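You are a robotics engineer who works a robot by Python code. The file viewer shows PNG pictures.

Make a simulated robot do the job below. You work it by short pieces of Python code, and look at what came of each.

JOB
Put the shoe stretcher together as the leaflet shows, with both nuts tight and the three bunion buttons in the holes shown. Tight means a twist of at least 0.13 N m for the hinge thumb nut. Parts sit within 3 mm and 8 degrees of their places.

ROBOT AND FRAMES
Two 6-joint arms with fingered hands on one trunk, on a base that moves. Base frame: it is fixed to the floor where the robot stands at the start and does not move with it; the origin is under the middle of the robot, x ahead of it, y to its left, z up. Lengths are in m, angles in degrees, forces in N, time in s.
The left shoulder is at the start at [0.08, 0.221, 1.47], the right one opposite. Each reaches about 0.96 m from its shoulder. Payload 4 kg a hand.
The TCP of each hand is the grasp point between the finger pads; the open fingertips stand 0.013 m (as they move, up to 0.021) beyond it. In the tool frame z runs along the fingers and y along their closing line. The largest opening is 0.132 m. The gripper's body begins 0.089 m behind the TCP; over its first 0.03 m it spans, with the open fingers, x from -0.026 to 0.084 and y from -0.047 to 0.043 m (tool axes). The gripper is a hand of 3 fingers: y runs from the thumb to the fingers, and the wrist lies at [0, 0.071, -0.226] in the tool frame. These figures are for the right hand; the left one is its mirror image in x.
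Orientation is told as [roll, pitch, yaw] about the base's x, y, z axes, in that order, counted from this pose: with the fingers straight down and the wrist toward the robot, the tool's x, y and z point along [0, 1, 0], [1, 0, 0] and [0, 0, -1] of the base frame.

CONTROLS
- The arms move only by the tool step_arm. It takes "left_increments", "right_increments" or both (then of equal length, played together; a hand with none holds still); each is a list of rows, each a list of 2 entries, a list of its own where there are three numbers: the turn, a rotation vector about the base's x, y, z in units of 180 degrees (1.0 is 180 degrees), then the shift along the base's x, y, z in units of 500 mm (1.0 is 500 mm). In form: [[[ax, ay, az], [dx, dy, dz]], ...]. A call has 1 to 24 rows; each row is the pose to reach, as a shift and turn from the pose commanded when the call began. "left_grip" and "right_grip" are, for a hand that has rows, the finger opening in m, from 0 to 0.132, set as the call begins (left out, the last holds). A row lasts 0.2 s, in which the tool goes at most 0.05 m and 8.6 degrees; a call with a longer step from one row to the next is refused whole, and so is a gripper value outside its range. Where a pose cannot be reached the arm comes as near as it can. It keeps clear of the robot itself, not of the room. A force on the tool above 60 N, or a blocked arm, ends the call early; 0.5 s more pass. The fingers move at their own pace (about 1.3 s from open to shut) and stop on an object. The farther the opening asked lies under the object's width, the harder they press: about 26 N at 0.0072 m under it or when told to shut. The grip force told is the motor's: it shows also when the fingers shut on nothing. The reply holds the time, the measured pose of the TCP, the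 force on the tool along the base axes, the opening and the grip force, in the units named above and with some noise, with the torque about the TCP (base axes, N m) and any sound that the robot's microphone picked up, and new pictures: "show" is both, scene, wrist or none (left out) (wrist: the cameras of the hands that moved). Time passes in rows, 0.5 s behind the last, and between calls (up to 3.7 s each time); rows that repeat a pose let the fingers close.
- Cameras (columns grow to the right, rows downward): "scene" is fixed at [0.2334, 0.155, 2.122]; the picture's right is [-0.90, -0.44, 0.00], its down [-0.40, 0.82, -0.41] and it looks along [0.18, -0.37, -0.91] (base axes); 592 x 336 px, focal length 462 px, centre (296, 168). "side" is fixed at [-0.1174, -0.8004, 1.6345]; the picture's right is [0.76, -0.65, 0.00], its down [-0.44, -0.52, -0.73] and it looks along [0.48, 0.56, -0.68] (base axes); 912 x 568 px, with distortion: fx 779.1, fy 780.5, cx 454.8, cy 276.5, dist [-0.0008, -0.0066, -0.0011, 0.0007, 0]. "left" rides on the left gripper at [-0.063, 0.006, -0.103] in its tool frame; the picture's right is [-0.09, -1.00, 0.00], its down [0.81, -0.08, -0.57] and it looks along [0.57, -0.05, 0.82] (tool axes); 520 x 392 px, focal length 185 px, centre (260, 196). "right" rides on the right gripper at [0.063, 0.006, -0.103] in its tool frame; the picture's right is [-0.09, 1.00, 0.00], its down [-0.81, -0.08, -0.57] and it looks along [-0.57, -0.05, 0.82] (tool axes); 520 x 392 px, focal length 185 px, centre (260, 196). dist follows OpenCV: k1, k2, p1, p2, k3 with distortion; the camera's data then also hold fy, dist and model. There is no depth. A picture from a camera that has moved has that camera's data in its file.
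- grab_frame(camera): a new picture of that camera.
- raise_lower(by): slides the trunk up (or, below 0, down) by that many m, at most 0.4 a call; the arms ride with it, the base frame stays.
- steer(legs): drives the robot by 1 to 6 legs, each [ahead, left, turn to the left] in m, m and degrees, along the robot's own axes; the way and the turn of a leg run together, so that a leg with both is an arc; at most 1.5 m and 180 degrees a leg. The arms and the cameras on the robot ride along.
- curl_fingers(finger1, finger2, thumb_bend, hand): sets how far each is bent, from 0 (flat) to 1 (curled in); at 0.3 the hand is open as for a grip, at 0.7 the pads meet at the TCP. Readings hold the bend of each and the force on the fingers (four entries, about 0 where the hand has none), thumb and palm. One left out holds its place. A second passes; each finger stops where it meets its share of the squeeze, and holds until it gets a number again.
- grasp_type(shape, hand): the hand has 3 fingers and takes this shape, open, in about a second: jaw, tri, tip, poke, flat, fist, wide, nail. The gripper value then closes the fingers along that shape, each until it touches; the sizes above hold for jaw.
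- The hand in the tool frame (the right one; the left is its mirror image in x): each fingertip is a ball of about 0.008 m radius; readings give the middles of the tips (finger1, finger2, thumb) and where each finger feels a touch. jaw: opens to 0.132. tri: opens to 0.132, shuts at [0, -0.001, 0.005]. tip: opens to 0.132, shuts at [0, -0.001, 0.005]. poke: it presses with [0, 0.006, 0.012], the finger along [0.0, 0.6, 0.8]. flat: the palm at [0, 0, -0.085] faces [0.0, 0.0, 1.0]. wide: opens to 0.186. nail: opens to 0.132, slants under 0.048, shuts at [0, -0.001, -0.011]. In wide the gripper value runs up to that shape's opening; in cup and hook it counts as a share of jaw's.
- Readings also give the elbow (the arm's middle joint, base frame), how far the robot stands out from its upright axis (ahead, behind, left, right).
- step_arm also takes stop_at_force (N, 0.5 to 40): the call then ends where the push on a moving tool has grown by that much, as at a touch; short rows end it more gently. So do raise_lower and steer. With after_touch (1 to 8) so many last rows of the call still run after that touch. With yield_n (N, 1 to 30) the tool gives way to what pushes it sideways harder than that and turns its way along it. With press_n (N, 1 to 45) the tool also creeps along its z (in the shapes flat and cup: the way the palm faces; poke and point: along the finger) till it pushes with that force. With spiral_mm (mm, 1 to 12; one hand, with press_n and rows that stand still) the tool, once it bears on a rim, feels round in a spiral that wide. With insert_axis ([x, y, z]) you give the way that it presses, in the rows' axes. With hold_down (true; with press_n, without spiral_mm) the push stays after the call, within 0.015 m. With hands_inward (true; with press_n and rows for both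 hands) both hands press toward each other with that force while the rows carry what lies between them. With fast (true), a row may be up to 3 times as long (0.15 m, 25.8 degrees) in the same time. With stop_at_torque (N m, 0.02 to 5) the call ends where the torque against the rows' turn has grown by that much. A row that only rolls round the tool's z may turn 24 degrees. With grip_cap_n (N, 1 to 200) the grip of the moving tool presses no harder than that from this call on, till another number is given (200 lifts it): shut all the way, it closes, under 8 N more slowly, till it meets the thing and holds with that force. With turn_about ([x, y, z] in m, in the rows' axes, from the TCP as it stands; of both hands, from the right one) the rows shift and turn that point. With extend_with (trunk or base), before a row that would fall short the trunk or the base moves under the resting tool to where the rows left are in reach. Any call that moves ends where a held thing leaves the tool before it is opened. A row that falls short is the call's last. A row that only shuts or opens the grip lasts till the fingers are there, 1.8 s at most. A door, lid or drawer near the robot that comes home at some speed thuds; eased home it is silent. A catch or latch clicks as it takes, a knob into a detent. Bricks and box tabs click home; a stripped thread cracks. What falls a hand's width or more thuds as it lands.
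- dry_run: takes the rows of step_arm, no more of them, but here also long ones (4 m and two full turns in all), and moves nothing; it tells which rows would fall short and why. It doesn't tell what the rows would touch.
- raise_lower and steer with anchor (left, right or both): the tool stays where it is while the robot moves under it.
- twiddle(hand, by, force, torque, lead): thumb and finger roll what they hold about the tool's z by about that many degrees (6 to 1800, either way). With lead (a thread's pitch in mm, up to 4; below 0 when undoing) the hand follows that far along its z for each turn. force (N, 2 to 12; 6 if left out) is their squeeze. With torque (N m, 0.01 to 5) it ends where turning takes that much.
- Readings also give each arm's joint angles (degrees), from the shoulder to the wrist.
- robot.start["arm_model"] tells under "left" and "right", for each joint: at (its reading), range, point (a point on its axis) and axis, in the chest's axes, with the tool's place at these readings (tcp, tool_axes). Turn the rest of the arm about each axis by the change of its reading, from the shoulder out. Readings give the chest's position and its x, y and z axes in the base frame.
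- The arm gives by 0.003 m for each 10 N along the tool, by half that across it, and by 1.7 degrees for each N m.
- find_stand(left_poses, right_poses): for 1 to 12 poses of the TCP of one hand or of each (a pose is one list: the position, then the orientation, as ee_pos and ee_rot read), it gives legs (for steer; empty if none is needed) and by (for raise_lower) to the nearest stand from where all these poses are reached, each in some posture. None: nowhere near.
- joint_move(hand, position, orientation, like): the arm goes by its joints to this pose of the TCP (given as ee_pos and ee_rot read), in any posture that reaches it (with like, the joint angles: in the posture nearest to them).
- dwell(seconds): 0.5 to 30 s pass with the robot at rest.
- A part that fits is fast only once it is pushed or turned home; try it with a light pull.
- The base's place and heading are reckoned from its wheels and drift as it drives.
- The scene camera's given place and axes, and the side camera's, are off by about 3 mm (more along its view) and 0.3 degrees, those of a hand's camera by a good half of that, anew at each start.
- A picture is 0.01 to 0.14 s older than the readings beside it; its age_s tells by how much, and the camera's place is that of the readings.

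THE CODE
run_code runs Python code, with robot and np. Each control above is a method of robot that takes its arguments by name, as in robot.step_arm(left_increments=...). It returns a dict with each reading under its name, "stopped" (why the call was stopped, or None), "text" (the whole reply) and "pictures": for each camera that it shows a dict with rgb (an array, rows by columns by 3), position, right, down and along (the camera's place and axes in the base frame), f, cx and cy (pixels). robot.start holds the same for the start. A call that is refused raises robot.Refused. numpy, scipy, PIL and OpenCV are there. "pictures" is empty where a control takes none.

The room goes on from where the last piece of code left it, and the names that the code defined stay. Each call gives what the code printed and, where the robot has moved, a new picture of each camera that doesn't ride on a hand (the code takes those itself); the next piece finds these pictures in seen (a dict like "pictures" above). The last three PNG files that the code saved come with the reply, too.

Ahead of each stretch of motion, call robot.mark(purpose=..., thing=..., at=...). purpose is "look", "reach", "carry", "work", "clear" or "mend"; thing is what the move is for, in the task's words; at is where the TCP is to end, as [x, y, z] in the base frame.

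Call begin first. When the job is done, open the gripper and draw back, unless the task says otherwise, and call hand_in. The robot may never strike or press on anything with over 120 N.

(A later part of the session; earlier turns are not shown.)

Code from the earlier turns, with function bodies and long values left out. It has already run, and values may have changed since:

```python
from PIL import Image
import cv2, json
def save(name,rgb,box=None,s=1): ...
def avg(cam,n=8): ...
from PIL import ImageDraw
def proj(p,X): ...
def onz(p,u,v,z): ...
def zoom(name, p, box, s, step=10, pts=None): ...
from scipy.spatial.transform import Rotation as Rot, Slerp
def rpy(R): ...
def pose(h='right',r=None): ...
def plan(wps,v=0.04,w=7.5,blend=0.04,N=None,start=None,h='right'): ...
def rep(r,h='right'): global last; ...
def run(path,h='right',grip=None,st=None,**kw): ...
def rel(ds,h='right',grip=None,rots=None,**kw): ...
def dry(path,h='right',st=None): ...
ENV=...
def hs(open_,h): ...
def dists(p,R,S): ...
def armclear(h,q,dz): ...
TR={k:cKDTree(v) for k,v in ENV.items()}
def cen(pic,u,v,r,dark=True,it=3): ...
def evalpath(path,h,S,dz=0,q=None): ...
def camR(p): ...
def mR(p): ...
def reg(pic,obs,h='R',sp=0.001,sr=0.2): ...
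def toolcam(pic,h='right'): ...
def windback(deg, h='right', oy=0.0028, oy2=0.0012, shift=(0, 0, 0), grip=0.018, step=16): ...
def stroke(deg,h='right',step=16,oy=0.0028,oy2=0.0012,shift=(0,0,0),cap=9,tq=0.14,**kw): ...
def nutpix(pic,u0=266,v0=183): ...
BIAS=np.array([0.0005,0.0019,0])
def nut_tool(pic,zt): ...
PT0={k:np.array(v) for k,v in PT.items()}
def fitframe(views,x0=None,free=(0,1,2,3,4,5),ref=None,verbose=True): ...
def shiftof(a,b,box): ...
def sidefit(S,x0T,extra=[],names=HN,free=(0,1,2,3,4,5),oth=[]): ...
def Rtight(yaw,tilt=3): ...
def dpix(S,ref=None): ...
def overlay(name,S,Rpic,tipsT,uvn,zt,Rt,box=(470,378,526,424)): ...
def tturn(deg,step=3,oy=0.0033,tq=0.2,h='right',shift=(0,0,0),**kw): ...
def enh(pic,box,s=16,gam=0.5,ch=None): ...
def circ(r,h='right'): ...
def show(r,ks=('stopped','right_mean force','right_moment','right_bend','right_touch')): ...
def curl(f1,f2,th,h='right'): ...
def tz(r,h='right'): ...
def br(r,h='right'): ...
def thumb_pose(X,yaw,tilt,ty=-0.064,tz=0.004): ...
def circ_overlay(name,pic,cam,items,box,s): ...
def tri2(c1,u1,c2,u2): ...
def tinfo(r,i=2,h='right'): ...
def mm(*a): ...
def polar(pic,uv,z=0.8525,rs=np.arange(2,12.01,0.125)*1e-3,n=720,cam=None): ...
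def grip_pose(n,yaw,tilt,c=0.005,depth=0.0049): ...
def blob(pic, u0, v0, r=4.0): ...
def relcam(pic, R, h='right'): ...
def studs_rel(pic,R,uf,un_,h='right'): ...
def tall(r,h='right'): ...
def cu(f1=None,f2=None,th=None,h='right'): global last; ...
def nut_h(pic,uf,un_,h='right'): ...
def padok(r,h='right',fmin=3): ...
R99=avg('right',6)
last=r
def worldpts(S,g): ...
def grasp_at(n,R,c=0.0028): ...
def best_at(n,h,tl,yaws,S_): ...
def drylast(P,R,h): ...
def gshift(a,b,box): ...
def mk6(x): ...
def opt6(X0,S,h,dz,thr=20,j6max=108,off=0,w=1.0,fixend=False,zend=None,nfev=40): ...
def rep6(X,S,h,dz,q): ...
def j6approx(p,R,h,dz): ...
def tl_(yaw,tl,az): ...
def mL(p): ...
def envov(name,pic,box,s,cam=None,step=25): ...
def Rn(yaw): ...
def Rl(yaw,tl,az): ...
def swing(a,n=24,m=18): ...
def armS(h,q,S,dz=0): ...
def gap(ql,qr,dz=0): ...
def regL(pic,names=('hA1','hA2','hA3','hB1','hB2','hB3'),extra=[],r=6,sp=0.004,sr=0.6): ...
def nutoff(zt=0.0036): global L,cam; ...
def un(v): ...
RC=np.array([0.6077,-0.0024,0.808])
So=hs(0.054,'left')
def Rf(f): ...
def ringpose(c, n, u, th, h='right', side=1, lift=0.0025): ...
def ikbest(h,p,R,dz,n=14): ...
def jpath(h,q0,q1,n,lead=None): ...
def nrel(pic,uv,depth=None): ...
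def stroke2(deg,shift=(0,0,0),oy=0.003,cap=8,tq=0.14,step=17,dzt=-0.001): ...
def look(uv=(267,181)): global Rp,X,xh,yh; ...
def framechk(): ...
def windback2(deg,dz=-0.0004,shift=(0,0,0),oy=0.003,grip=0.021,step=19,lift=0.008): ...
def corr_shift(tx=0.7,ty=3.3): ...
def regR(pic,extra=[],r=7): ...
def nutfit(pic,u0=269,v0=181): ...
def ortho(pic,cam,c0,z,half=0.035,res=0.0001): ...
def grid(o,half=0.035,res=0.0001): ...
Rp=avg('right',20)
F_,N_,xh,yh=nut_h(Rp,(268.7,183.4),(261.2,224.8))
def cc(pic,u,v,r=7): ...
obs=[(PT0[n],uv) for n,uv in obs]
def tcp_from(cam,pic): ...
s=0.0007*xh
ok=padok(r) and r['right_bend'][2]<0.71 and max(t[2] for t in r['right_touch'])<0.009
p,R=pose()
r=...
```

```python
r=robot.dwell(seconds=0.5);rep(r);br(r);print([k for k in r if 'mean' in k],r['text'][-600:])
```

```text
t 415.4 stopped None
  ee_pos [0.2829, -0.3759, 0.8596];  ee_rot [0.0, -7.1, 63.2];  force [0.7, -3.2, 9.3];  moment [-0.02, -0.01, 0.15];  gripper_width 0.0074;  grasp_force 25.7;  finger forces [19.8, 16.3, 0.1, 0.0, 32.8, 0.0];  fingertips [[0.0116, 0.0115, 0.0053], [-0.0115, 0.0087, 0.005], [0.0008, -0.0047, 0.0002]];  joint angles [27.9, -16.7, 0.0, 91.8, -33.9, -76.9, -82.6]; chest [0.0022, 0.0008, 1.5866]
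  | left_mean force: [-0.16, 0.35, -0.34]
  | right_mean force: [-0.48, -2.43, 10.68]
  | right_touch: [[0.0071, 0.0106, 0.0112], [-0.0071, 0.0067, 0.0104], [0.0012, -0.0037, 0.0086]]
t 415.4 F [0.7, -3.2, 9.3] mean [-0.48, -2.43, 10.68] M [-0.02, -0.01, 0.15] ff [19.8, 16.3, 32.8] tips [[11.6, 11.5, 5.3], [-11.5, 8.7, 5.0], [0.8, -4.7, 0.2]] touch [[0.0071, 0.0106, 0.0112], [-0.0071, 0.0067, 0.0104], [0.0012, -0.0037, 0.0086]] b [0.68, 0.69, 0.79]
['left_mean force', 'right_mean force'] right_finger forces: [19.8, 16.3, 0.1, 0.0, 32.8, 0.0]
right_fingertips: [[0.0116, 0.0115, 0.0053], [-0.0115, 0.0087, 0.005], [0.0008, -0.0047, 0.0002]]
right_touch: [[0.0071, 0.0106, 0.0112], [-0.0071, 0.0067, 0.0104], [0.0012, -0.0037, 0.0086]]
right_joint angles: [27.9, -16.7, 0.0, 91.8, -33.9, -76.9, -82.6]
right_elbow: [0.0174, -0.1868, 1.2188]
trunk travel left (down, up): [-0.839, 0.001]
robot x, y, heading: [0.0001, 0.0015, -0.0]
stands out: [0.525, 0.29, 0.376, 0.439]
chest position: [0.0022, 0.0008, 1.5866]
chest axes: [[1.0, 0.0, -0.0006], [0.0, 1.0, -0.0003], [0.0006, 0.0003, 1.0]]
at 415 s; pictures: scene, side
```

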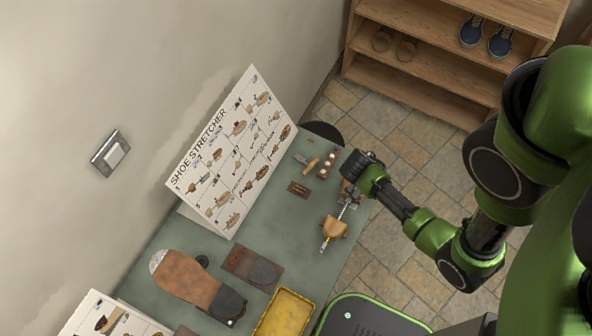

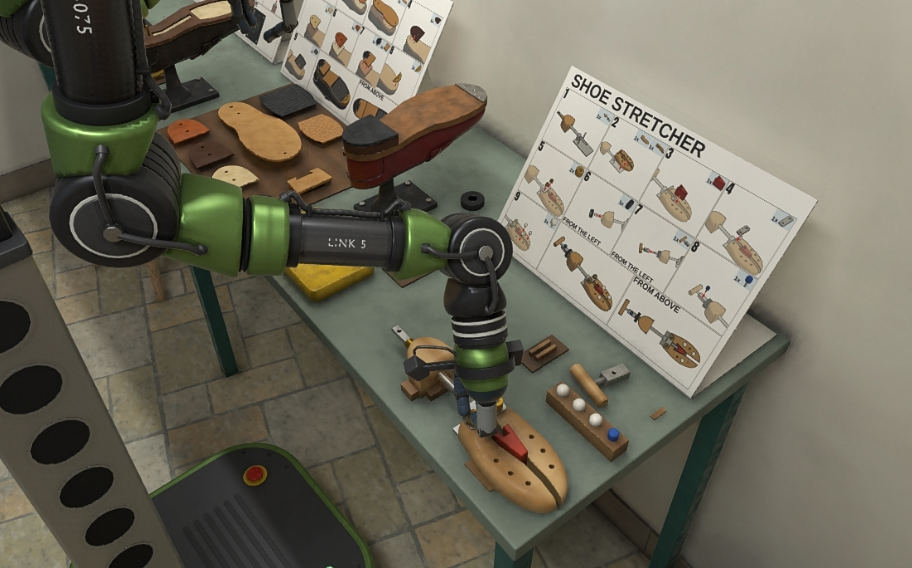

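```python
p,R=pose()
r=rel([[0,0,0]]*2,rots=[[0,0,-a] for a in (6,6)],turn_about=(R@np.array([0,0.0045,0.006])).tolist());br(r);tall(r)
look((269,182));S=framechk()
```

```text
t 416.1 stopped None
  ee_pos [0.2824, -0.3756, 0.8596];  ee_rot [-0.1, -7.2, 57.3];  force [-1.7, -2.8, 8.6];  moment [-0.06, 0.05, 0.15];  gripper_width 0.0074;  grasp_force 26.1;  finger forces [20.0, 15.5, 0.0, 0.1, 33.7, 0.1];  fingertips [[0.0116, 0.0115, 0.0053], [-0.0115, 0.0087, 0.005], [0.0008, -0.0047, 0.0002]];  joint angles [27.9, -16.3, 0.0, 91.5, -33.2, -79.9, -77.9]; chest [0.0021, 0.0003, 1.5865]
  | right_touch: [[0.0079, 0.0105, 0.0129], [-0.0069, 0.0064, 0.0106], [0.0011, -0.004, 0.0077]]
  | right joints allow a turn about the tool's z of: [280.0, -70.0]
t 416.1 F [-1.7, -2.8, 8.6] mean None M [-0.06, 0.05, 0.15] ff [20.0, 15.5, 33.7] tips [[11.6, 11.5, 5.3], [-11.5, 8.7, 5.0], [0.8, -4.7, 0.2]] touch [[0.0079, 0.0105, 0.0129], [-0.0069, 0.0064, 0.0106], [0.0011, -0.004, 0.0077]] b [0.68, 0.69, 0.79]
   0 ball depth 3.8 touch depth 11.5 dist 8.5
   1 ball depth 3.9 touch depth 9.7 dist 7.6
   2 ball depth 0.8 touch depth 8.1 dist 7.5
   circ (array([0.0004, 0.0073]), 0.012)
px [270.5 180.5] depth 2.4 x 1.2 y 5.5
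{'tang': [1.2, -0.5], 'hA1': [-0.7, -0.5], 'hA2': [-1.0, -0.4], 'hA3': [-1.2, -0.5], 'hB1': [-0.8, -0.6], 'hB2': [-1.0, -0.5], 'hB3': [-1.3, -0.7]}
at 416 s; pictures: scene, side, a.png
```

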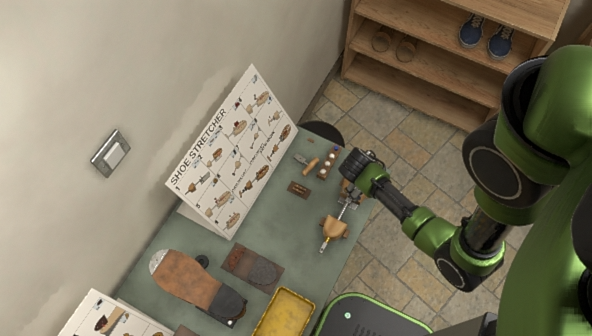

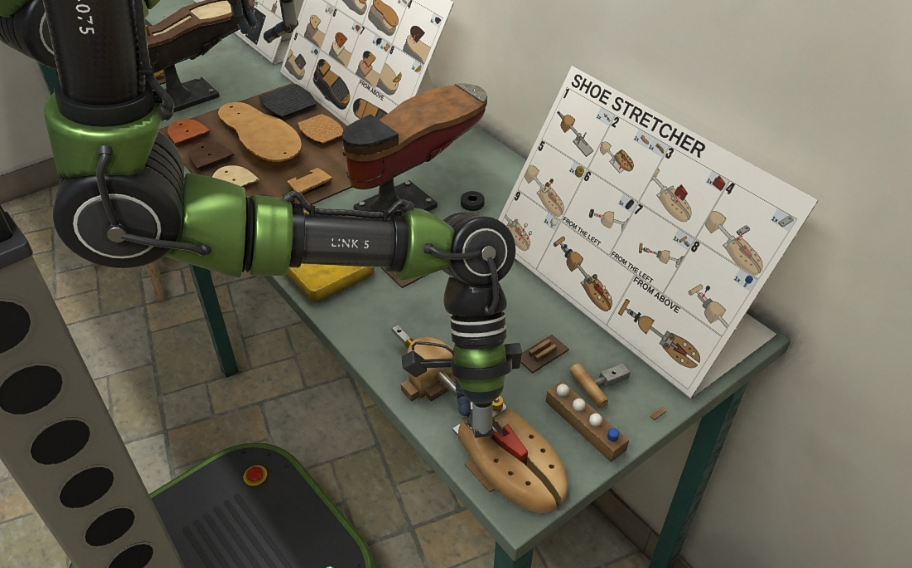

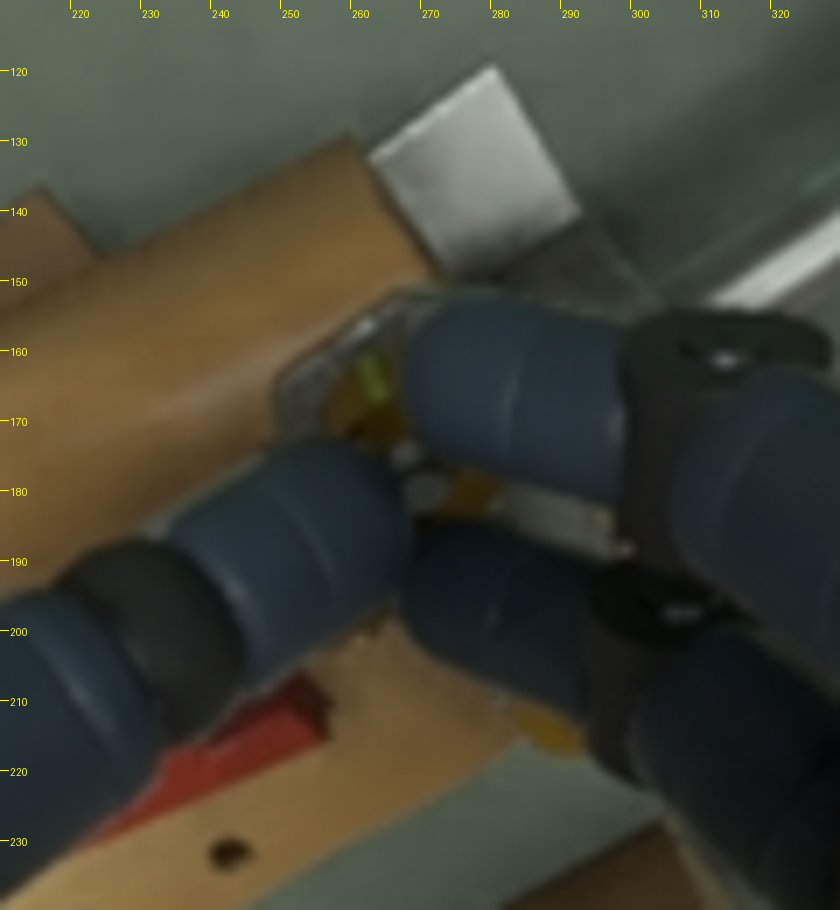

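```python
p,R=pose()
r=rel([[0,0,0]]*2,rots=[[0,0,-a] for a in (10,10)],turn_about=(R@np.array([0,0.0045,0.006])).tolist(),fast=True);br(r);tall(r)
look((269,182));S=framechk()
```

```text
t 416.7 stopped None
  ee_pos [0.281, -0.374, 0.8589];  ee_rot [-0.2, -7.0, 47.2];  force [-2.1, -3.2, 9.8];  moment [-0.04, 0.04, 0.17];  gripper_width 0.0074;  grasp_force 26.1;  finger forces [20.9, 15.2, 0.0, 0.0, 33.6, 0.1];  fingertips [[0.0116, 0.0115, 0.0053], [-0.0115, 0.0087, 0.005], [0.0008, -0.0047, 0.0002]];  joint angles [28.0, -15.3, 0.0, 90.7, -31.9, -85.3, -69.8]; chest [0.0024, 0.0006, 1.5866]
  | right_touch: [[0.0073, 0.0098, 0.0123], [-0.0075, 0.0067, 0.011], [0.0012, -0.0044, 0.008]]
  | right joints allow a turn about the tool's z of: [260.0, -80.0]
t 416.7 F [-2.1, -3.2, 9.8] mean None M [-0.04, 0.04, 0.17] ff [20.9, 15.2, 33.6] tips [[11.6, 11.5, 5.3], [-11.5, 8.7, 5.0], [0.8, -4.7, 0.2]] touch [[0.0073, 0.0098, 0.0123], [-0.0075, 0.0067, 0.011], [0.0012, -0.0044, 0.008]] b [0.68, 0.69, 0.79]
   0 ball depth 3.9 touch depth 11.0 dist 8.4
   1 ball depth 3.9 touch depth 10.1 dist 7.5
   2 ball depth 0.8 touch depth 8.5 dist 7.8
   circ (array([0.0004, 0.0073]), 0.012)
px [270.4 180.7] depth 1.7 x 1.4 y 5.3
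{'tang': [1.5, -0.2], 'hA1': [-0.7, -0.4], 'hA2': [-1.1, -0.4], 'hA3': [-1.2, -0.5], 'hB1': [-0.8, -0.5], 'hB2': [-1.0, -0.5], 'hB3': [-1.4, -0.6]}
at 417 s; pictures: scene, side, a.png
```

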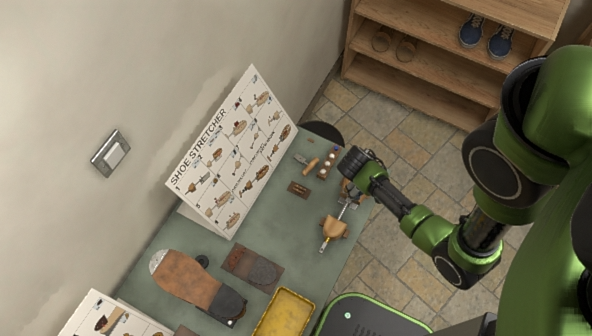

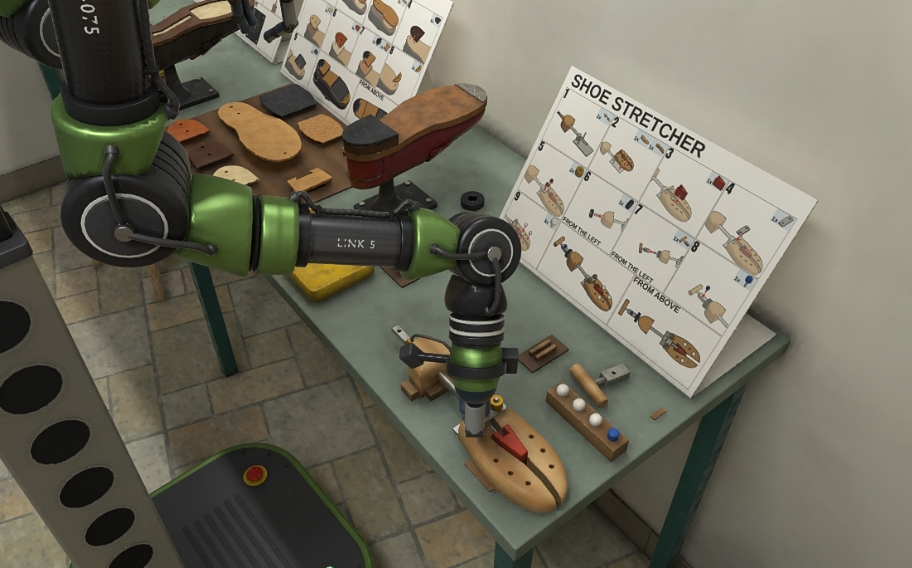

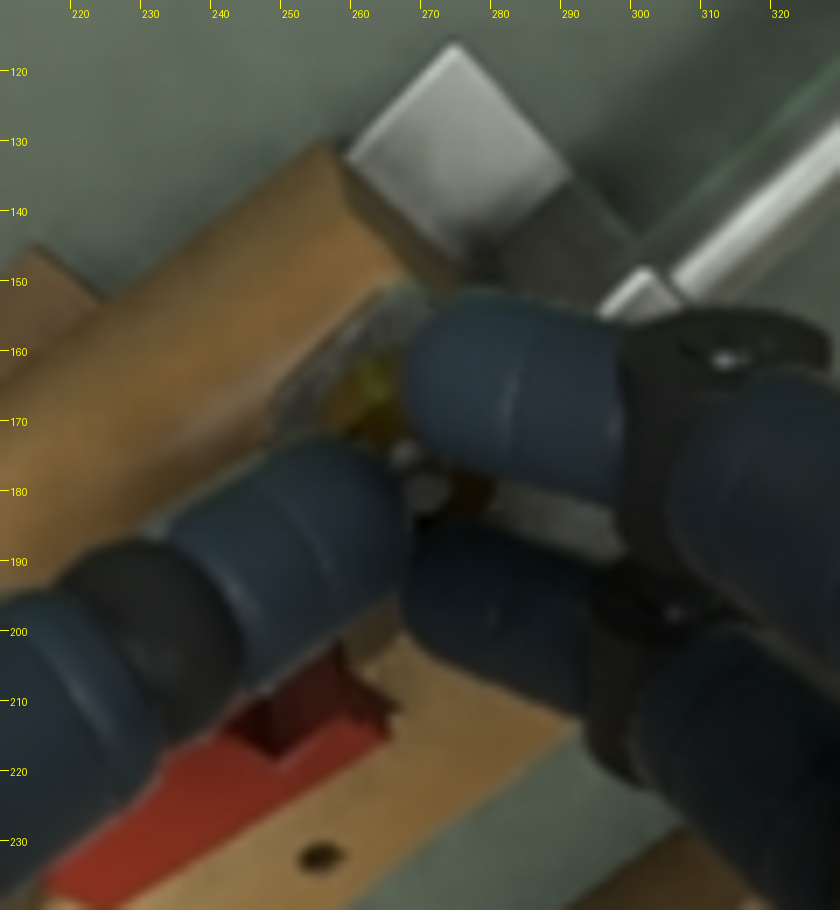

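```python
p,R=pose()
r=rel([[0,0,0]]*2,rots=[[0,0,-a] for a in (14,14)],turn_about=(R@np.array([0,0.0045,0.006])).tolist(),fast=True);br(r);tall(r);print(r.get('sound'),[l for l in r['text'].split('\n') if 'sound' in l or 'heard' in l])
look((269,182));S=framechk()
```

```text
t 417.4 stopped None
  ee_pos [0.28, -0.3739, 0.8596];  ee_rot [-0.3, -7.0, 33.5];  force [-2.8, -2.8, 8.9];  moment [-0.06, 0.07, 0.24];  gripper_width 0.0074;  grasp_force 26.3;  finger forces [22.8, 15.1, 0.0, 0.0, 32.7, 0.0];  fingertips [[0.0116, 0.0115, 0.0053], [-0.0115, 0.0087, 0.005], [0.0008, -0.0047, 0.0002]];  joint angles [28.7, -14.2, 0.0, 89.8, -28.9, -91.9, -58.8]; chest [0.0025, 0.0007, 1.5866]
  | right_touch: [[0.007, 0.0101, 0.0117], [-0.0073, 0.0061, 0.0105], [0.0012, -0.0038, 0.0091]]
  | right joints allow a turn about the tool's z of: [230.0, -80.0]
t 417.4 F [-2.8, -2.8, 8.9] mean None M [-0.06, 0.07, 0.24] ff [22.8, 15.1, 32.7] tips [[11.6, 11.5, 5.3], [-11.5, 8.7, 5.0], [0.8, -4.7, 0.2]] touch [[0.007, 0.0101, 0.0117], [-0.0073, 0.0061, 0.0105], [0.0012, -0.0038, 0.0091]] b [0.68, 0.69, 0.79]
   0 ball depth 3.9 touch depth 10.4 dist 8.0
   1 ball depth 3.8 touch depth 9.6 dist 7.4
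   2 ball depth 0.8 touch depth 9.5 dist 9.0
   circ (array([0.0004, 0.0073]), 0.012)
None []
px [268.8 181.7] depth 2.4 x 0.4 y 4.3
{'tang': [1.9, 0.1], 'hA1': [-0.8, -0.2], 'hA2': [-1.1, -0.1], 'hA3': [-1.2, -0.4], 'hB1': [-0.8, -0.5], 'hB2': [-1.0, -0.4], 'hB3': [-1.4, -0.6]}
at 417 s; pictures: scene, side, a.png
```

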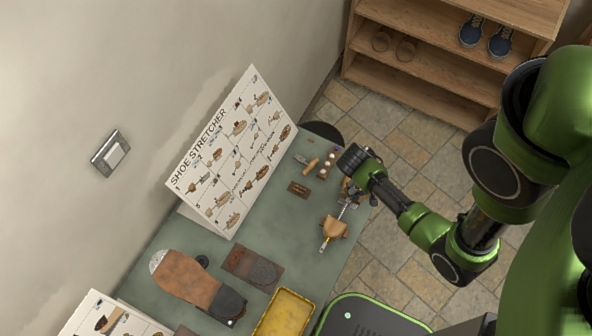

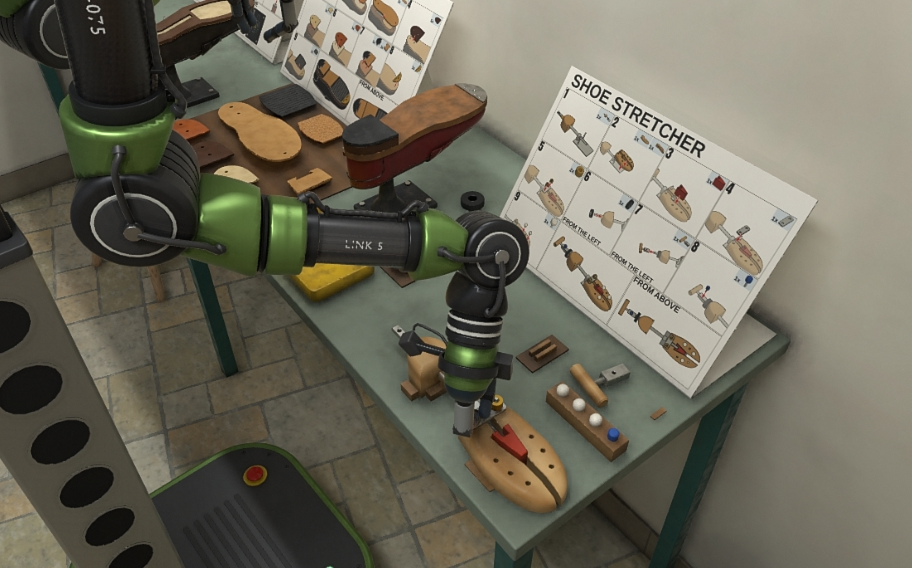

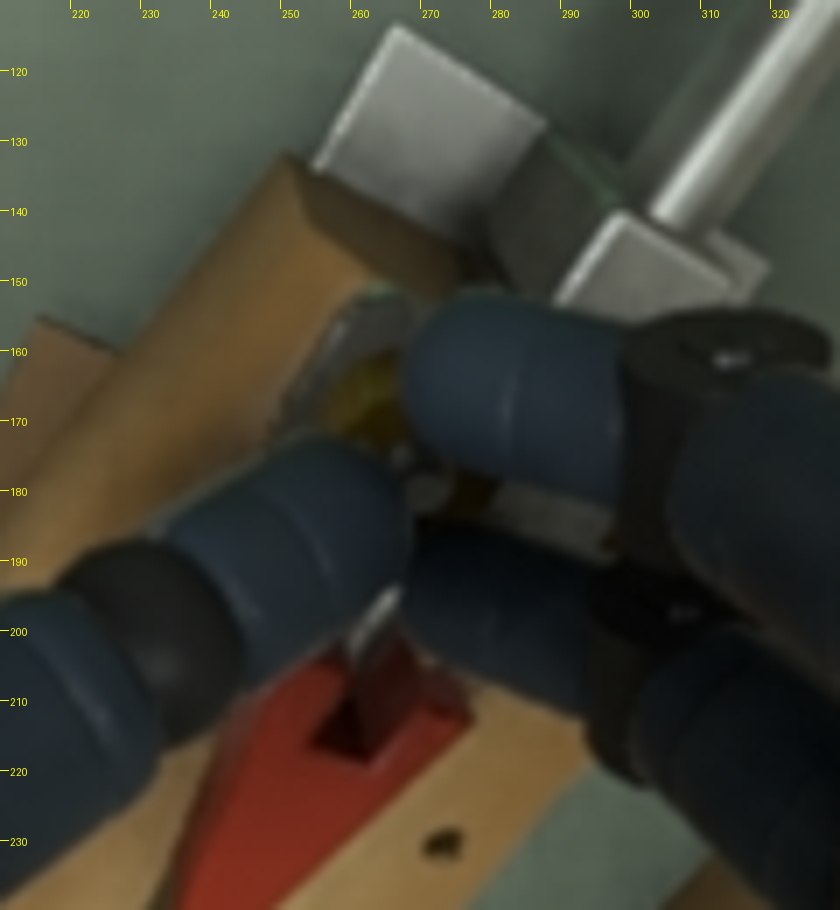

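```python
cz=last['chest position'][2];Sor=hs(0.050,'right')
def uaz(a): return [np.cos(np.radians(a)),np.sin(np.radians(a)),0]
for th in (42,45,48,51):
  for az in (-56,-50,-44,-38):
    p,R=ringpose(RC,[0,0,1],uaz(az),th,side=-1)
    d=dists(p,R,Sor)*1e3;Xs=Sor[:,:3]@R.T+p
    who=[int(np.argmin(TR[k].query(Xs)[0]-Sor[:,3])) for k in('shoe','leaf1','low')]
    m,q=ikbest('right',p,R,1.50-cz,3)
    print(th,az,d.round()[[0,1,3]],who,None if q is None else (round(m),round(armclear('right',q,1.5-cz))))
```

```text
42 -56 [ 9. 18.  6.] [64, 38, 3] (47, 75)
42 -50 [12. 16.  8.] [64, 39, 3] (43, 62)
42 -44 [15. 15. 10.] [64, 40, 3] (38, 49)
42 -38 [17. 12. 13.] [64, 40, 7] (31, 36)
45 -56 [14. 16.  6.] [64, 38, 3] (48, 78)
45 -50 [17. 14.  7.] [64, 39, 3] (44, 65)
45 -44 [20. 13. 10.] [63, 40, 3] (38, 51)
45 -38 [23. 10. 11.] [63, 40, 7] (30, 37)
48 -56 [19. 15.  5.] [64, 38, 3] (48, 80)
48 -50 [22. 13.  7.] [63, 39, 3] (43, 66)
48 -44 [26. 11. 10.] [63, 40, 3] (37, 52)
48 -38 [29.  7.  8.] [63, 40, 7] (29, 37)
51 -56 [23. 14.  5.] [63, 38, 3] (47, 82)
51 -50 [27. 11.  7.] [63, 39, 3] (43, 68)
51 -44 [31.  9. 10.] [63, 40, 3] (36, 53)
51 -38 [35.  5.  6.] [63, 40, 7] (26, 37)
at 417 s; pictures: none, as the robot has not moved
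```

```python
TH=48;AZ=-48
pk,Rk=ringpose(RC,[0,0,1],uaz(AZ),TH,side=-1);print(pk,rpy(Rk),Rk[:,2])
DT=0.085
PRE=pk-0.10*Rk[:,2]+[0,0,DT]
p0,R0=pose()
st=(p0+[0,0,0.02],R0)
dR=Rot.from_matrix(Rk@R0.T).as_rotvec()
def Rf(f): return Rot.from_rotvec(f*dR).as_matrix()@R0
path=plan([(st[0]+[0.01,0.01,0.03],Rf(0.08)),(np.array([0.44,-0.17,0.96]),Rf(0.7)),(PRE,Rk)],start=st,v=0.04,w=7.5)
qs=evalpath(path,'right',Sor);print(len(path),qs[-1].round())
print('trunk',[(round(dists(PRE-[0,0,d],Rk,Sor).min()*1e3),round(armclear('right',qs[-1],-d))) for d in np.linspace(0,DT,5)])
ap=plan([(pk,Rk)],start=(PRE-[0,0,DT],Rk),v=0.02);evalpath(ap,'right',Sor,-DT,qs[-1])
print([(dists(p,R,Sor)*1e3).round()[[0,1,3]].tolist() for p,R in ap])
pl,Rl_=pose('left');print('left low',(dists(pl-[0,0,DT],Rl_,So)*1e3).round())
```

```text
[ 0.6077 -0.0014  0.818 ] [ 47.2051 -10.0167 -40.2527] [ 0.5643  0.4837 -0.669 ]
n 13 margin [15, 8, 3, -1, -2, -2, 0, 4, 9, 15, 21, 26, 29]
 clear [242, 232, 218, 203, 189, 167, 147, 134, 125, 105, 85, 64, 51] arm 185
13 [ -2.   4.   0.  78.  52. -86.  16.]
trunk [(51, 185), (51, 174), (46, 163), (36, 153), (26, 142)]
n 7 margin [30, 32, 35, 38, 41, 43, 41]
 clear [21, 12, 7, 1, 6, 10, 8] arm 62
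[[49.0, 21.0, 42.0], [44.0, 12.0, 30.0], [40.0, 7.0, 22.0], [38.0, 1.0, 18.0], [33.0, 6.0, 16.0], [27.0, 10.0, 11.0], [23.0, 12.0, 8.0]]
left low [149. 399. 178. 113. 414. 280.]
at 417 s; pictures: none, as the robot has not moved
```

```python
res=[]
for dx in (-0.08,-0.065,-0.05,-0.035,-0.02):
  for dy in (-0.045,-0.035,-0.025,-0.015,-0.005):
    for dz in (0.04,0.055,0.07):
        A=pk+[dx,dy,dz]
        c1=[dists(pk+(A-pk)*u,Rk,Sor).min()*1e3 for u in (0.15,0.3,0.45,0.6,0.8,1)]
        c2=min(dists(A+[0,0,d],Rk,Sor).min()*1e3 for d in np.linspace(0,DT,6))
        res.append((round(min(min(c1),c2-4),1),round(c2),np.round(c1).tolist(),dx,dy,dz))
for r_ in sorted(res,key=lambda a:-a[0]-0.1*a[1])[:8]: print(r_)
```

```text
(np.float64(12.2), 21, [12.0, 13.0, 17.0, 25.0, 23.0, 23.0], -0.065, -0.015, 0.07)
(np.float64(10.8), 34, [11.0, 11.0, 18.0, 27.0, 31.0, 35.0], -0.08, -0.025, 0.07)
(np.float64(12.0), 17, [12.0, 12.0, 13.0, 20.0, 20.0, 19.0], -0.05, -0.015, 0.07)
(np.float64(11.2), 24, [11.0, 14.0, 21.0, 26.0, 24.0, 25.0], -0.08, -0.015, 0.07)
(np.float64(9.9), 34, [11.0, 10.0, 15.0, 20.0, 27.0, 36.0], -0.08, -0.025, 0.055)
(np.float64(11.4), 17, [11.0, 12.0, 12.0, 16.0, 25.0, 26.0], -0.05, -0.015, 0.055)
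(np.float64(11.0), 21, [11.0, 12.0, 15.0, 22.0, 28.0, 27.0], -0.065, -0.015, 0.055)
(np.float64(10.3), 24, [10.0, 13.0, 18.0, 24.0, 29.0, 28.0], -0.08, -0.015, 0.055)
at 417 s; pictures: none, as the robot has not moved
```

```python
APP=pk+[-0.068,-0.017,0.07];PRE=APP+[0,0,DT]
robot.mark(purpose='clear',thing='second hinge thumb nut',at=[0.281,-0.373,0.89])
r=rel([[0,0,0.002],[0,0,0.004],[0,0,0.014],[0,0,0.03]],grip=0.017,grip_cap_n=10);br(r)
Rp=avg('right',8);save('a.png',Rp['rgb'],(130,80,390,280),4);S=framechk()
p0,R0=pose();dR=Rot.from_matrix(Rk@R0.T).as_rotvec()
path=plan([(np.array([0.34,-0.30,0.905]),Rf(0.3)),(np.array([0.45,-0.15,0.945]),Rf(0.8)),(np.array([0.50,-0.07,0.972]),Rf(0.96)),(PRE,Rk)],v=0.04,w=7.5)
qs=evalpath(path,'right',Sor);print(len(path),qs[-1].round(),dry(path))
```

```text
t 418.8 stopped None
  ee_pos [0.2816, -0.3712, 0.8849];  ee_rot [-0.1, -7.2, 33.2];  force [-0.5, 0.5, 0.2];  moment [0.0, -0.02, -0.02];  gripper_width 0.0167;  grasp_force 0.0;  finger forces [0.1, 0.1, 0.1, 0.1, 0.1, 0.0];  fingertips [[0.0121, 0.0165, 0.0048], [-0.0114, 0.0173, 0.0047], [-0.0006, -0.0182, 0.0046]];  joint angles [28.4, -15.5, 0.0, 95.5, -28.6, -96.1, -60.5]; chest [0.0026, 0.0009, 1.5864]
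  | right joints allow a turn about the tool's z of: [50.0, -60.0]
t 418.8 F [-0.5, 0.5, 0.2] mean None M [0.0, -0.02, -0.02] ff [0.1, 0.1, 0.1] tips [[12.1, 16.5, 4.8], [-11.4, 17.3, 4.7], [-0.6, -18.2, 4.6]] touch None b [0.64, 0.65, 0.65]
{'tang': [3.8, 0.1], 'hA1': [-0.8, -0.2], 'hA2': [-0.9, -0.3], 'hA3': [-1.1, -0.4], 'hB1': [-0.6, -0.5], 'hB2': [-0.9, -0.4], 'hB3': [-1.3, -0.6]}
n 14 margin [16, 10, 6, 3, 2, 1, 3, 6, 10, 15, 21, 27, 30, 32]
 clear [234, 221, 207, 195, 181, 161, 137, 121, 113, 118, 95, 59, 36, 24] arm 198
14 [ -7.   3.   0.  81.  52. -83.  19.] every row is in reach
at 419 s; pictures: scene, side, a.png
```

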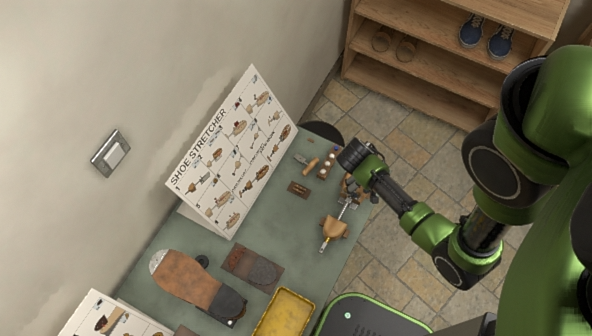

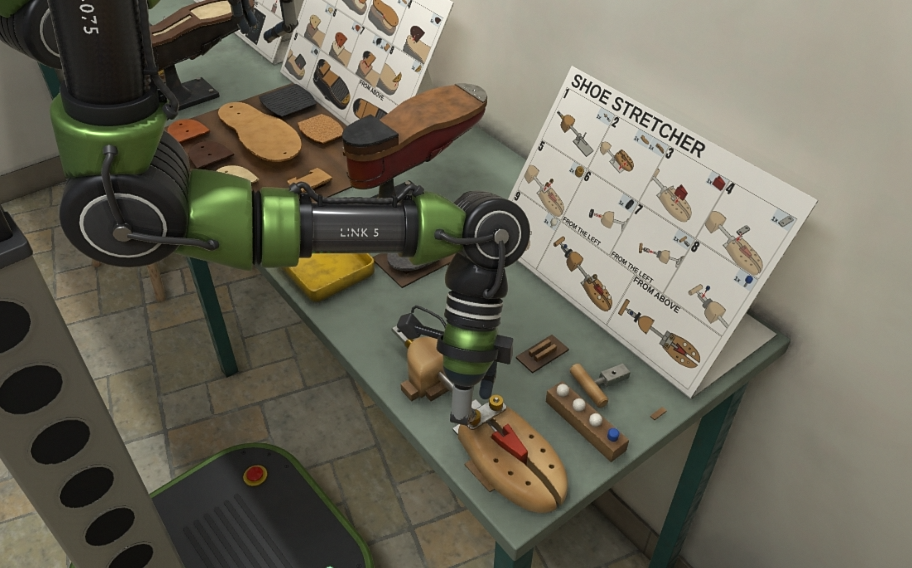

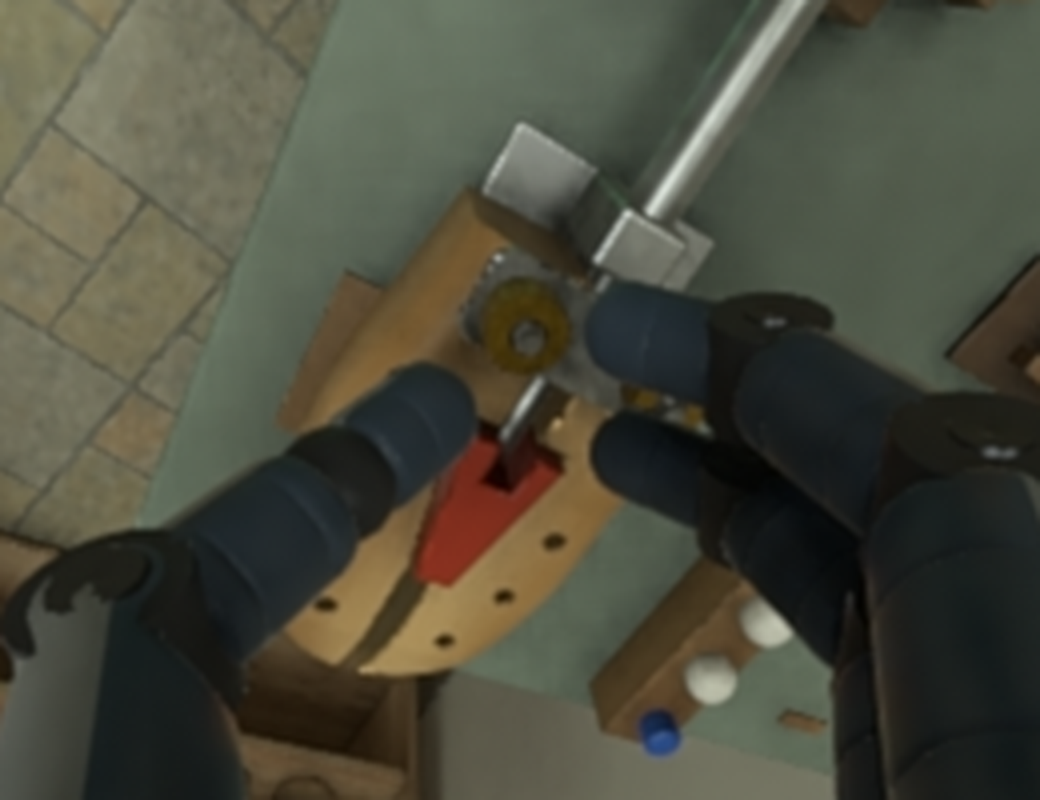

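```python
path=plan([(np.array([0.35,-0.29,0.90]),Rf(0.35)),(np.array([0.45,-0.16,0.925]),Rf(0.82)),(np.array([0.50,-0.075,0.968]),Rf(0.97)),(PRE,Rk)],v=0.04,w=7.5)
qs=evalpath(path,'right',Sor);d_=dry(path);print(d_)
if d_.startswith('every'):
    robot.mark(purpose='reach',thing='black ring',at=pk.round(4).tolist())
    r=run(path,grip=0.052)
    RA=avg('right',8);save('a.png',RA['rgb'],None,2)
    p,R=pose();print([round(dists(p-[0,0,d],R,Sor).min()*1e3) for d in np.linspace(0,DT,6)])
    envov('b.png',RA,(0,0,520,392),2,mR(RA))
```

```text
n 15 margin [16, 11, 8, 5, 3, 3, 4, 7, 10, 14, 18, 23, 27, 30, 32]
 clear [234, 220, 206, 193, 180, 167, 142, 121, 105, 101, 111, 92, 58, 36, 24] arm 198
every row is in reach
t 422.3 stopped None
  ee_pos [0.5385, -0.0192, 0.9742];  ee_rot [47.2, -9.9, -40.4];  force [-0.2, 1.0, -0.7];  moment [0.01, 0.0, -0.02];  gripper_width 0.0514;  grasp_force 0.1;  finger forces [0.0, 0.1, 0.0, 0.1, 0.0, 0.0];  fingertips [[0.0116, 0.0331, 0.0064], [-0.0129, 0.0346, 0.0051], [0.0002, -0.0351, 0.0033]];  joint angles [-7.2, 1.7, 0.0, 82.0, 51.8, -83.2, 19.6]; chest [0.0028, -0.0002, 1.5863]
  | right joints allow a turn about the tool's z of: [130.0, -200.0]
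[25, 25, 25, 25, 25, 26]
Traceback (most recent call last):
  File "code290", line 9, in <module>
    envov('b.png',RA,(0,0,520,392),2,mR(RA))
    ~~~~~^^^^^^^^^^^^^^^^^^^^^^^^^^^^^^^^^^^
  File "code213", line 7, in envov
    X=ENV[k];X=X[((X-cam['position'])@np.array(cam['along']))>0.02];U=proj(cam,X)
                                                                      ~~~~^^^^^^^
  File "code3", line 18, in proj
    return o if len(o)>1 else o[0]
                              ~^^^
IndexError: index 0 is out of bounds for axis 0 with size 0
at 422 s; pictures: scene, side, a.png, b.png
```

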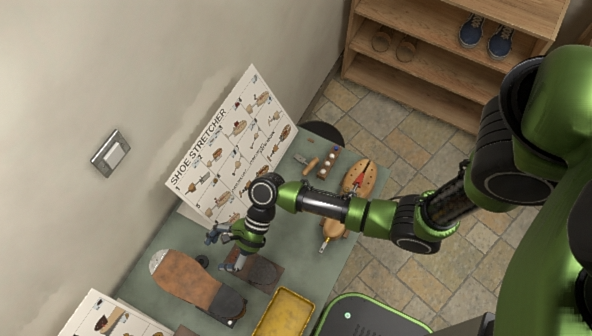

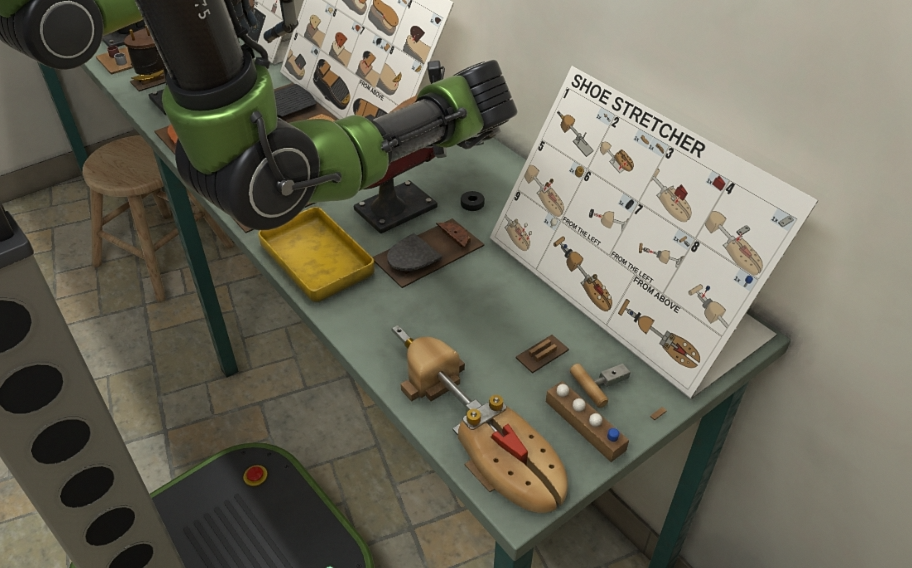

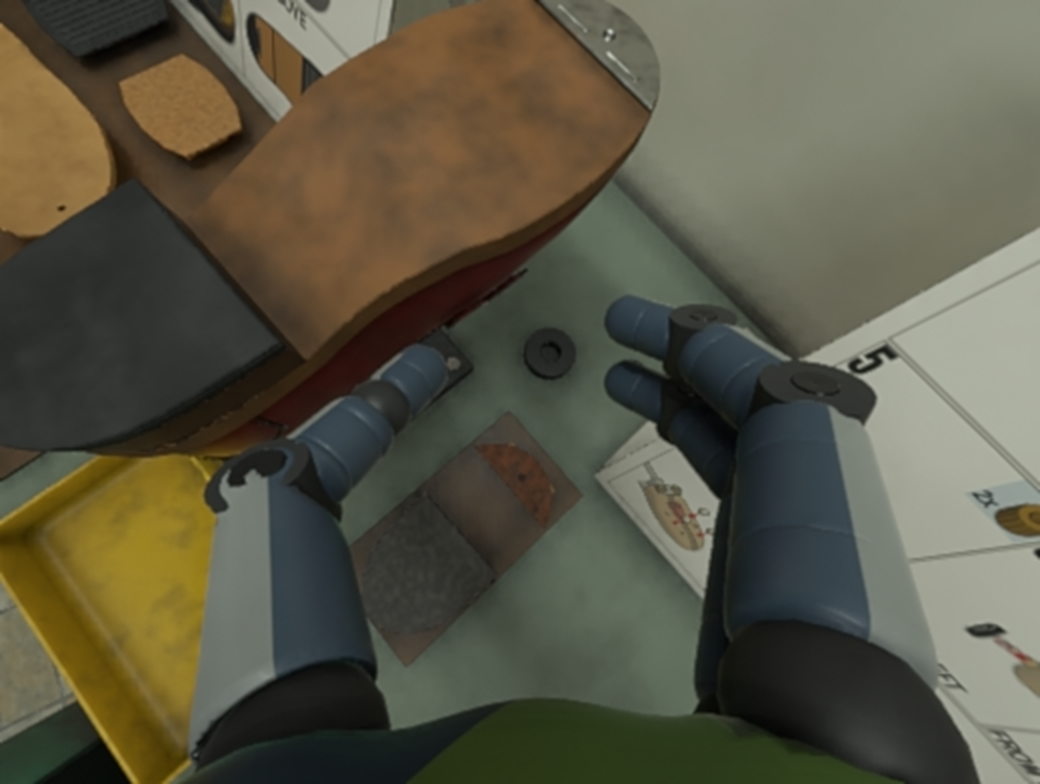

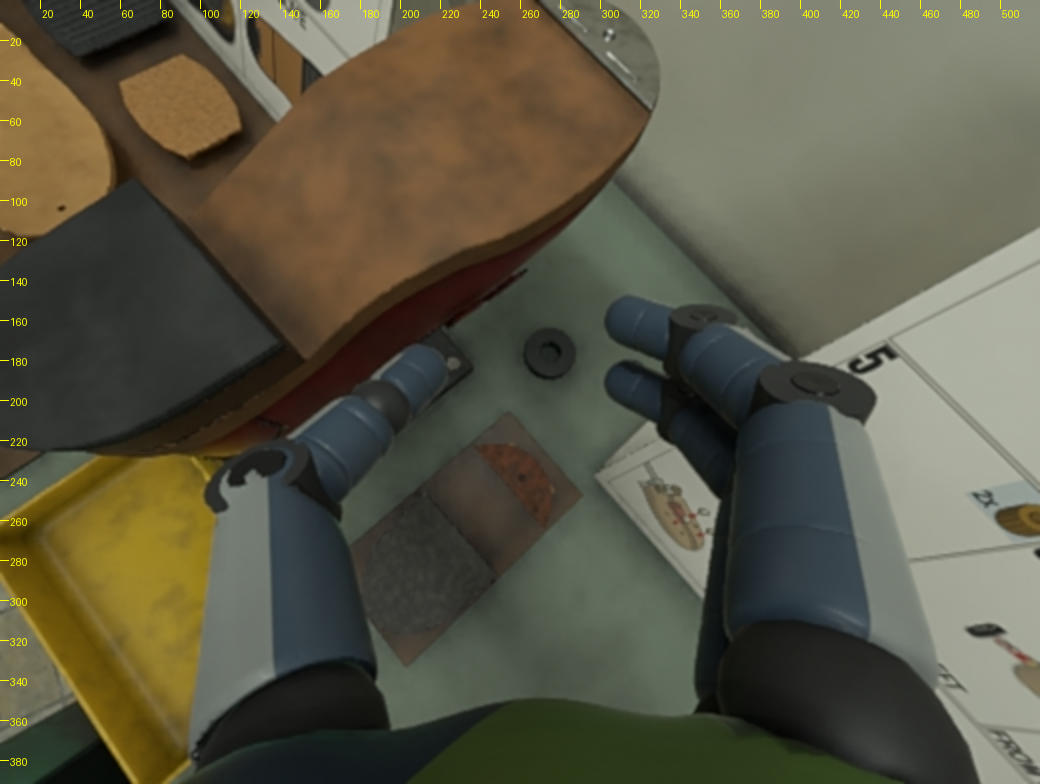

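```python
def envov2(name,pic,box,s,cam,pts=None):
    zoom(name,pic,box,s,step=20,pts=pts);im=Image.open(name);d=ImageDraw.Draw(im)
    for k,col in {'shoe':(0,255,0),'leaf1':(255,0,0)}.items():
        X=ENV[k];X=X[((X-cam['position'])@np.array(cam['along']))>0.02]
        if len(X)<3: continue
        U=proj(cam,X);U=U[(np.abs(U[:,0])<3000)&(np.abs(U[:,1])<3000)]
        hull=cv2.convexHull(((U-box[:2])*s).astype(np.float32))[:,0];d.line([tuple(x) for x in hull]+[tuple(hull[0])],fill=col)
    im.save(name)
c0=mR(RA);envov2('a.png',RA,(60,0,460,340),2.8,c0,pts=[proj(c0,RC+[0,0,0.006])])
S105=framechk();zoom('b.png',S105,(380,310,600,530),4.5,20)
print(onz(c0,275,176,0.814))
```

```text
{'tang': [1.5, -0.2], 'hA1': [-0.7, -0.3], 'hA2': [-0.9, -0.3], 'hA3': [-1.0, -0.5], 'hB1': [-0.8, -0.5], 'hB2': [-0.9, -0.5], 'hB3': [-1.3, -0.6]}
[ 0.6097 -0.0023  0.814 ]
at 422 s; pictures: a.png, b.png
```

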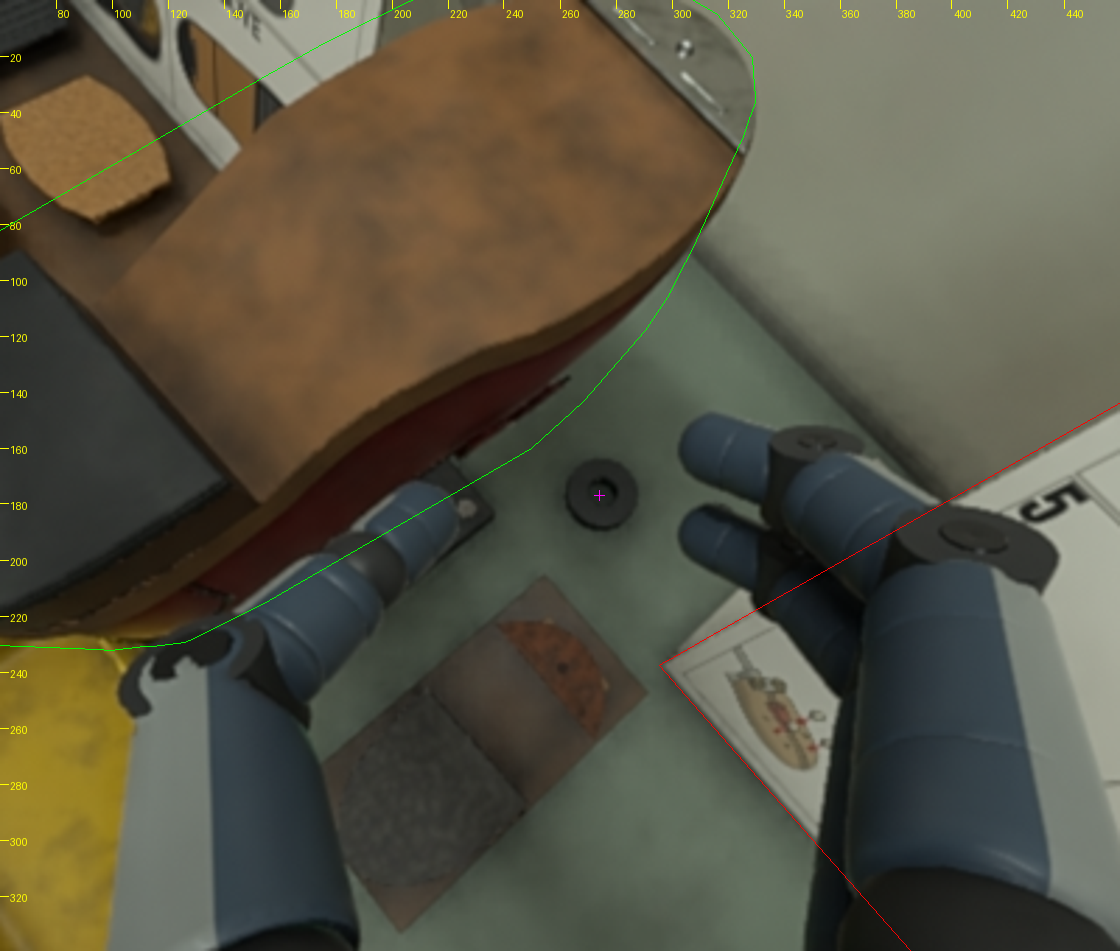

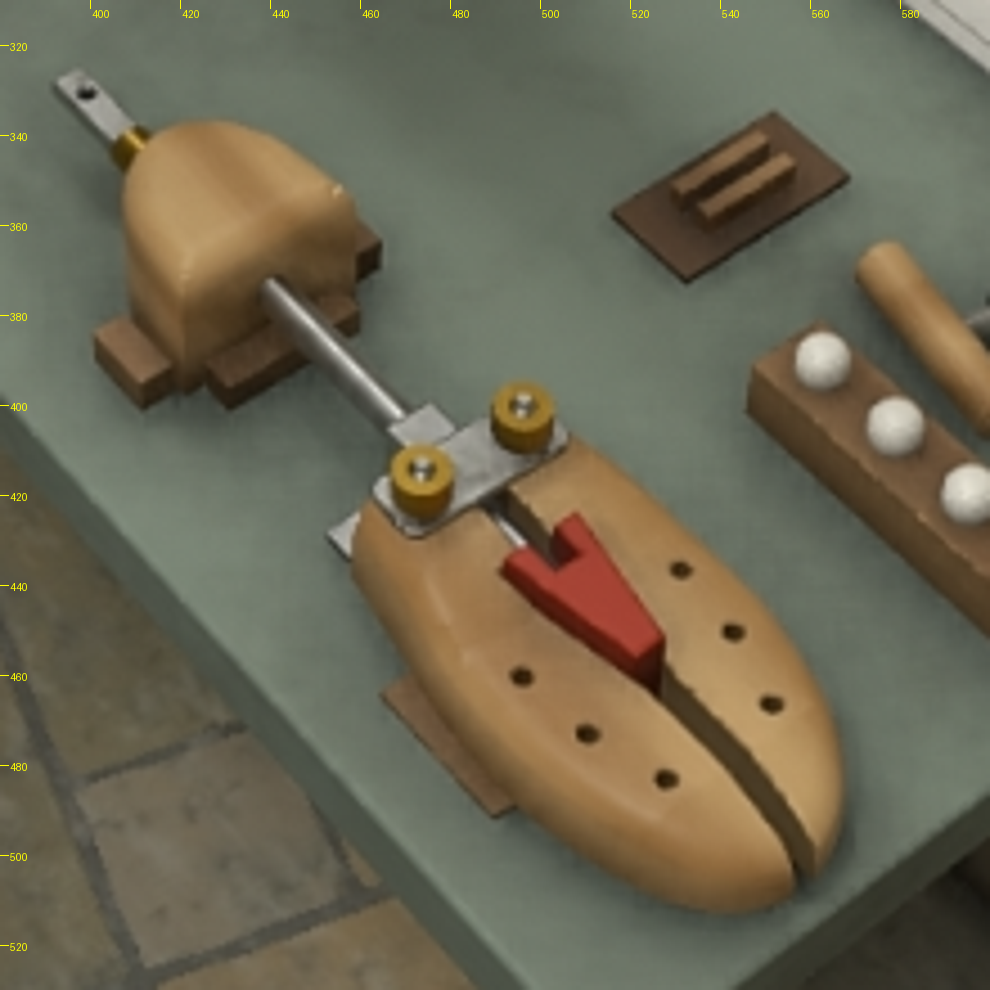

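```python
r=robot.raise_lower(by=-DT);rep(r)
RB=avg('right',12);c0=mR(RB);u,v=proj(c0,RC+[0,0,0.006]);print(u,v)
g=(255*(RB['rgb']/255.)**0.55).astype(np.uint8)
circ_overlay('a.png',g,c0,[('d',RC+[0,0,0.006],0.0202),('d',RC+[0,0,0.006],0.0078),('d',RC-[0,0,0.006],0.0202)],(int(u)-35,int(v)-35,int(u)+35,int(v)+35),13)
save('b.png',RB['rgb'],None,2)
```

```text
t 423.9 stopped None
  ee_pos [0.5385, -0.0186, 0.8876];  ee_rot [47.4, -10.0, -40.5];  force [0.3, 0.6, 0.8];  moment [-0.03, -0.02, -0.01];  gripper_width 0.0514;  grasp_force 0.0;  finger forces [0.1, 0.1, 0.0, 0.0, 0.1, 0.1];  fingertips [[0.0116, 0.0331, 0.0064], [-0.0129, 0.0346, 0.0051], [0.0002, -0.0351, 0.0033]];  joint angles [-7.1, 1.6, 0.0, 81.9, 51.9, -83.0, 19.3]; chest [0.003, 0.0001, 1.5016]
287.6317928496205 152.1745709336476
at 424 s; pictures: scene, side, a.png, b.png
```

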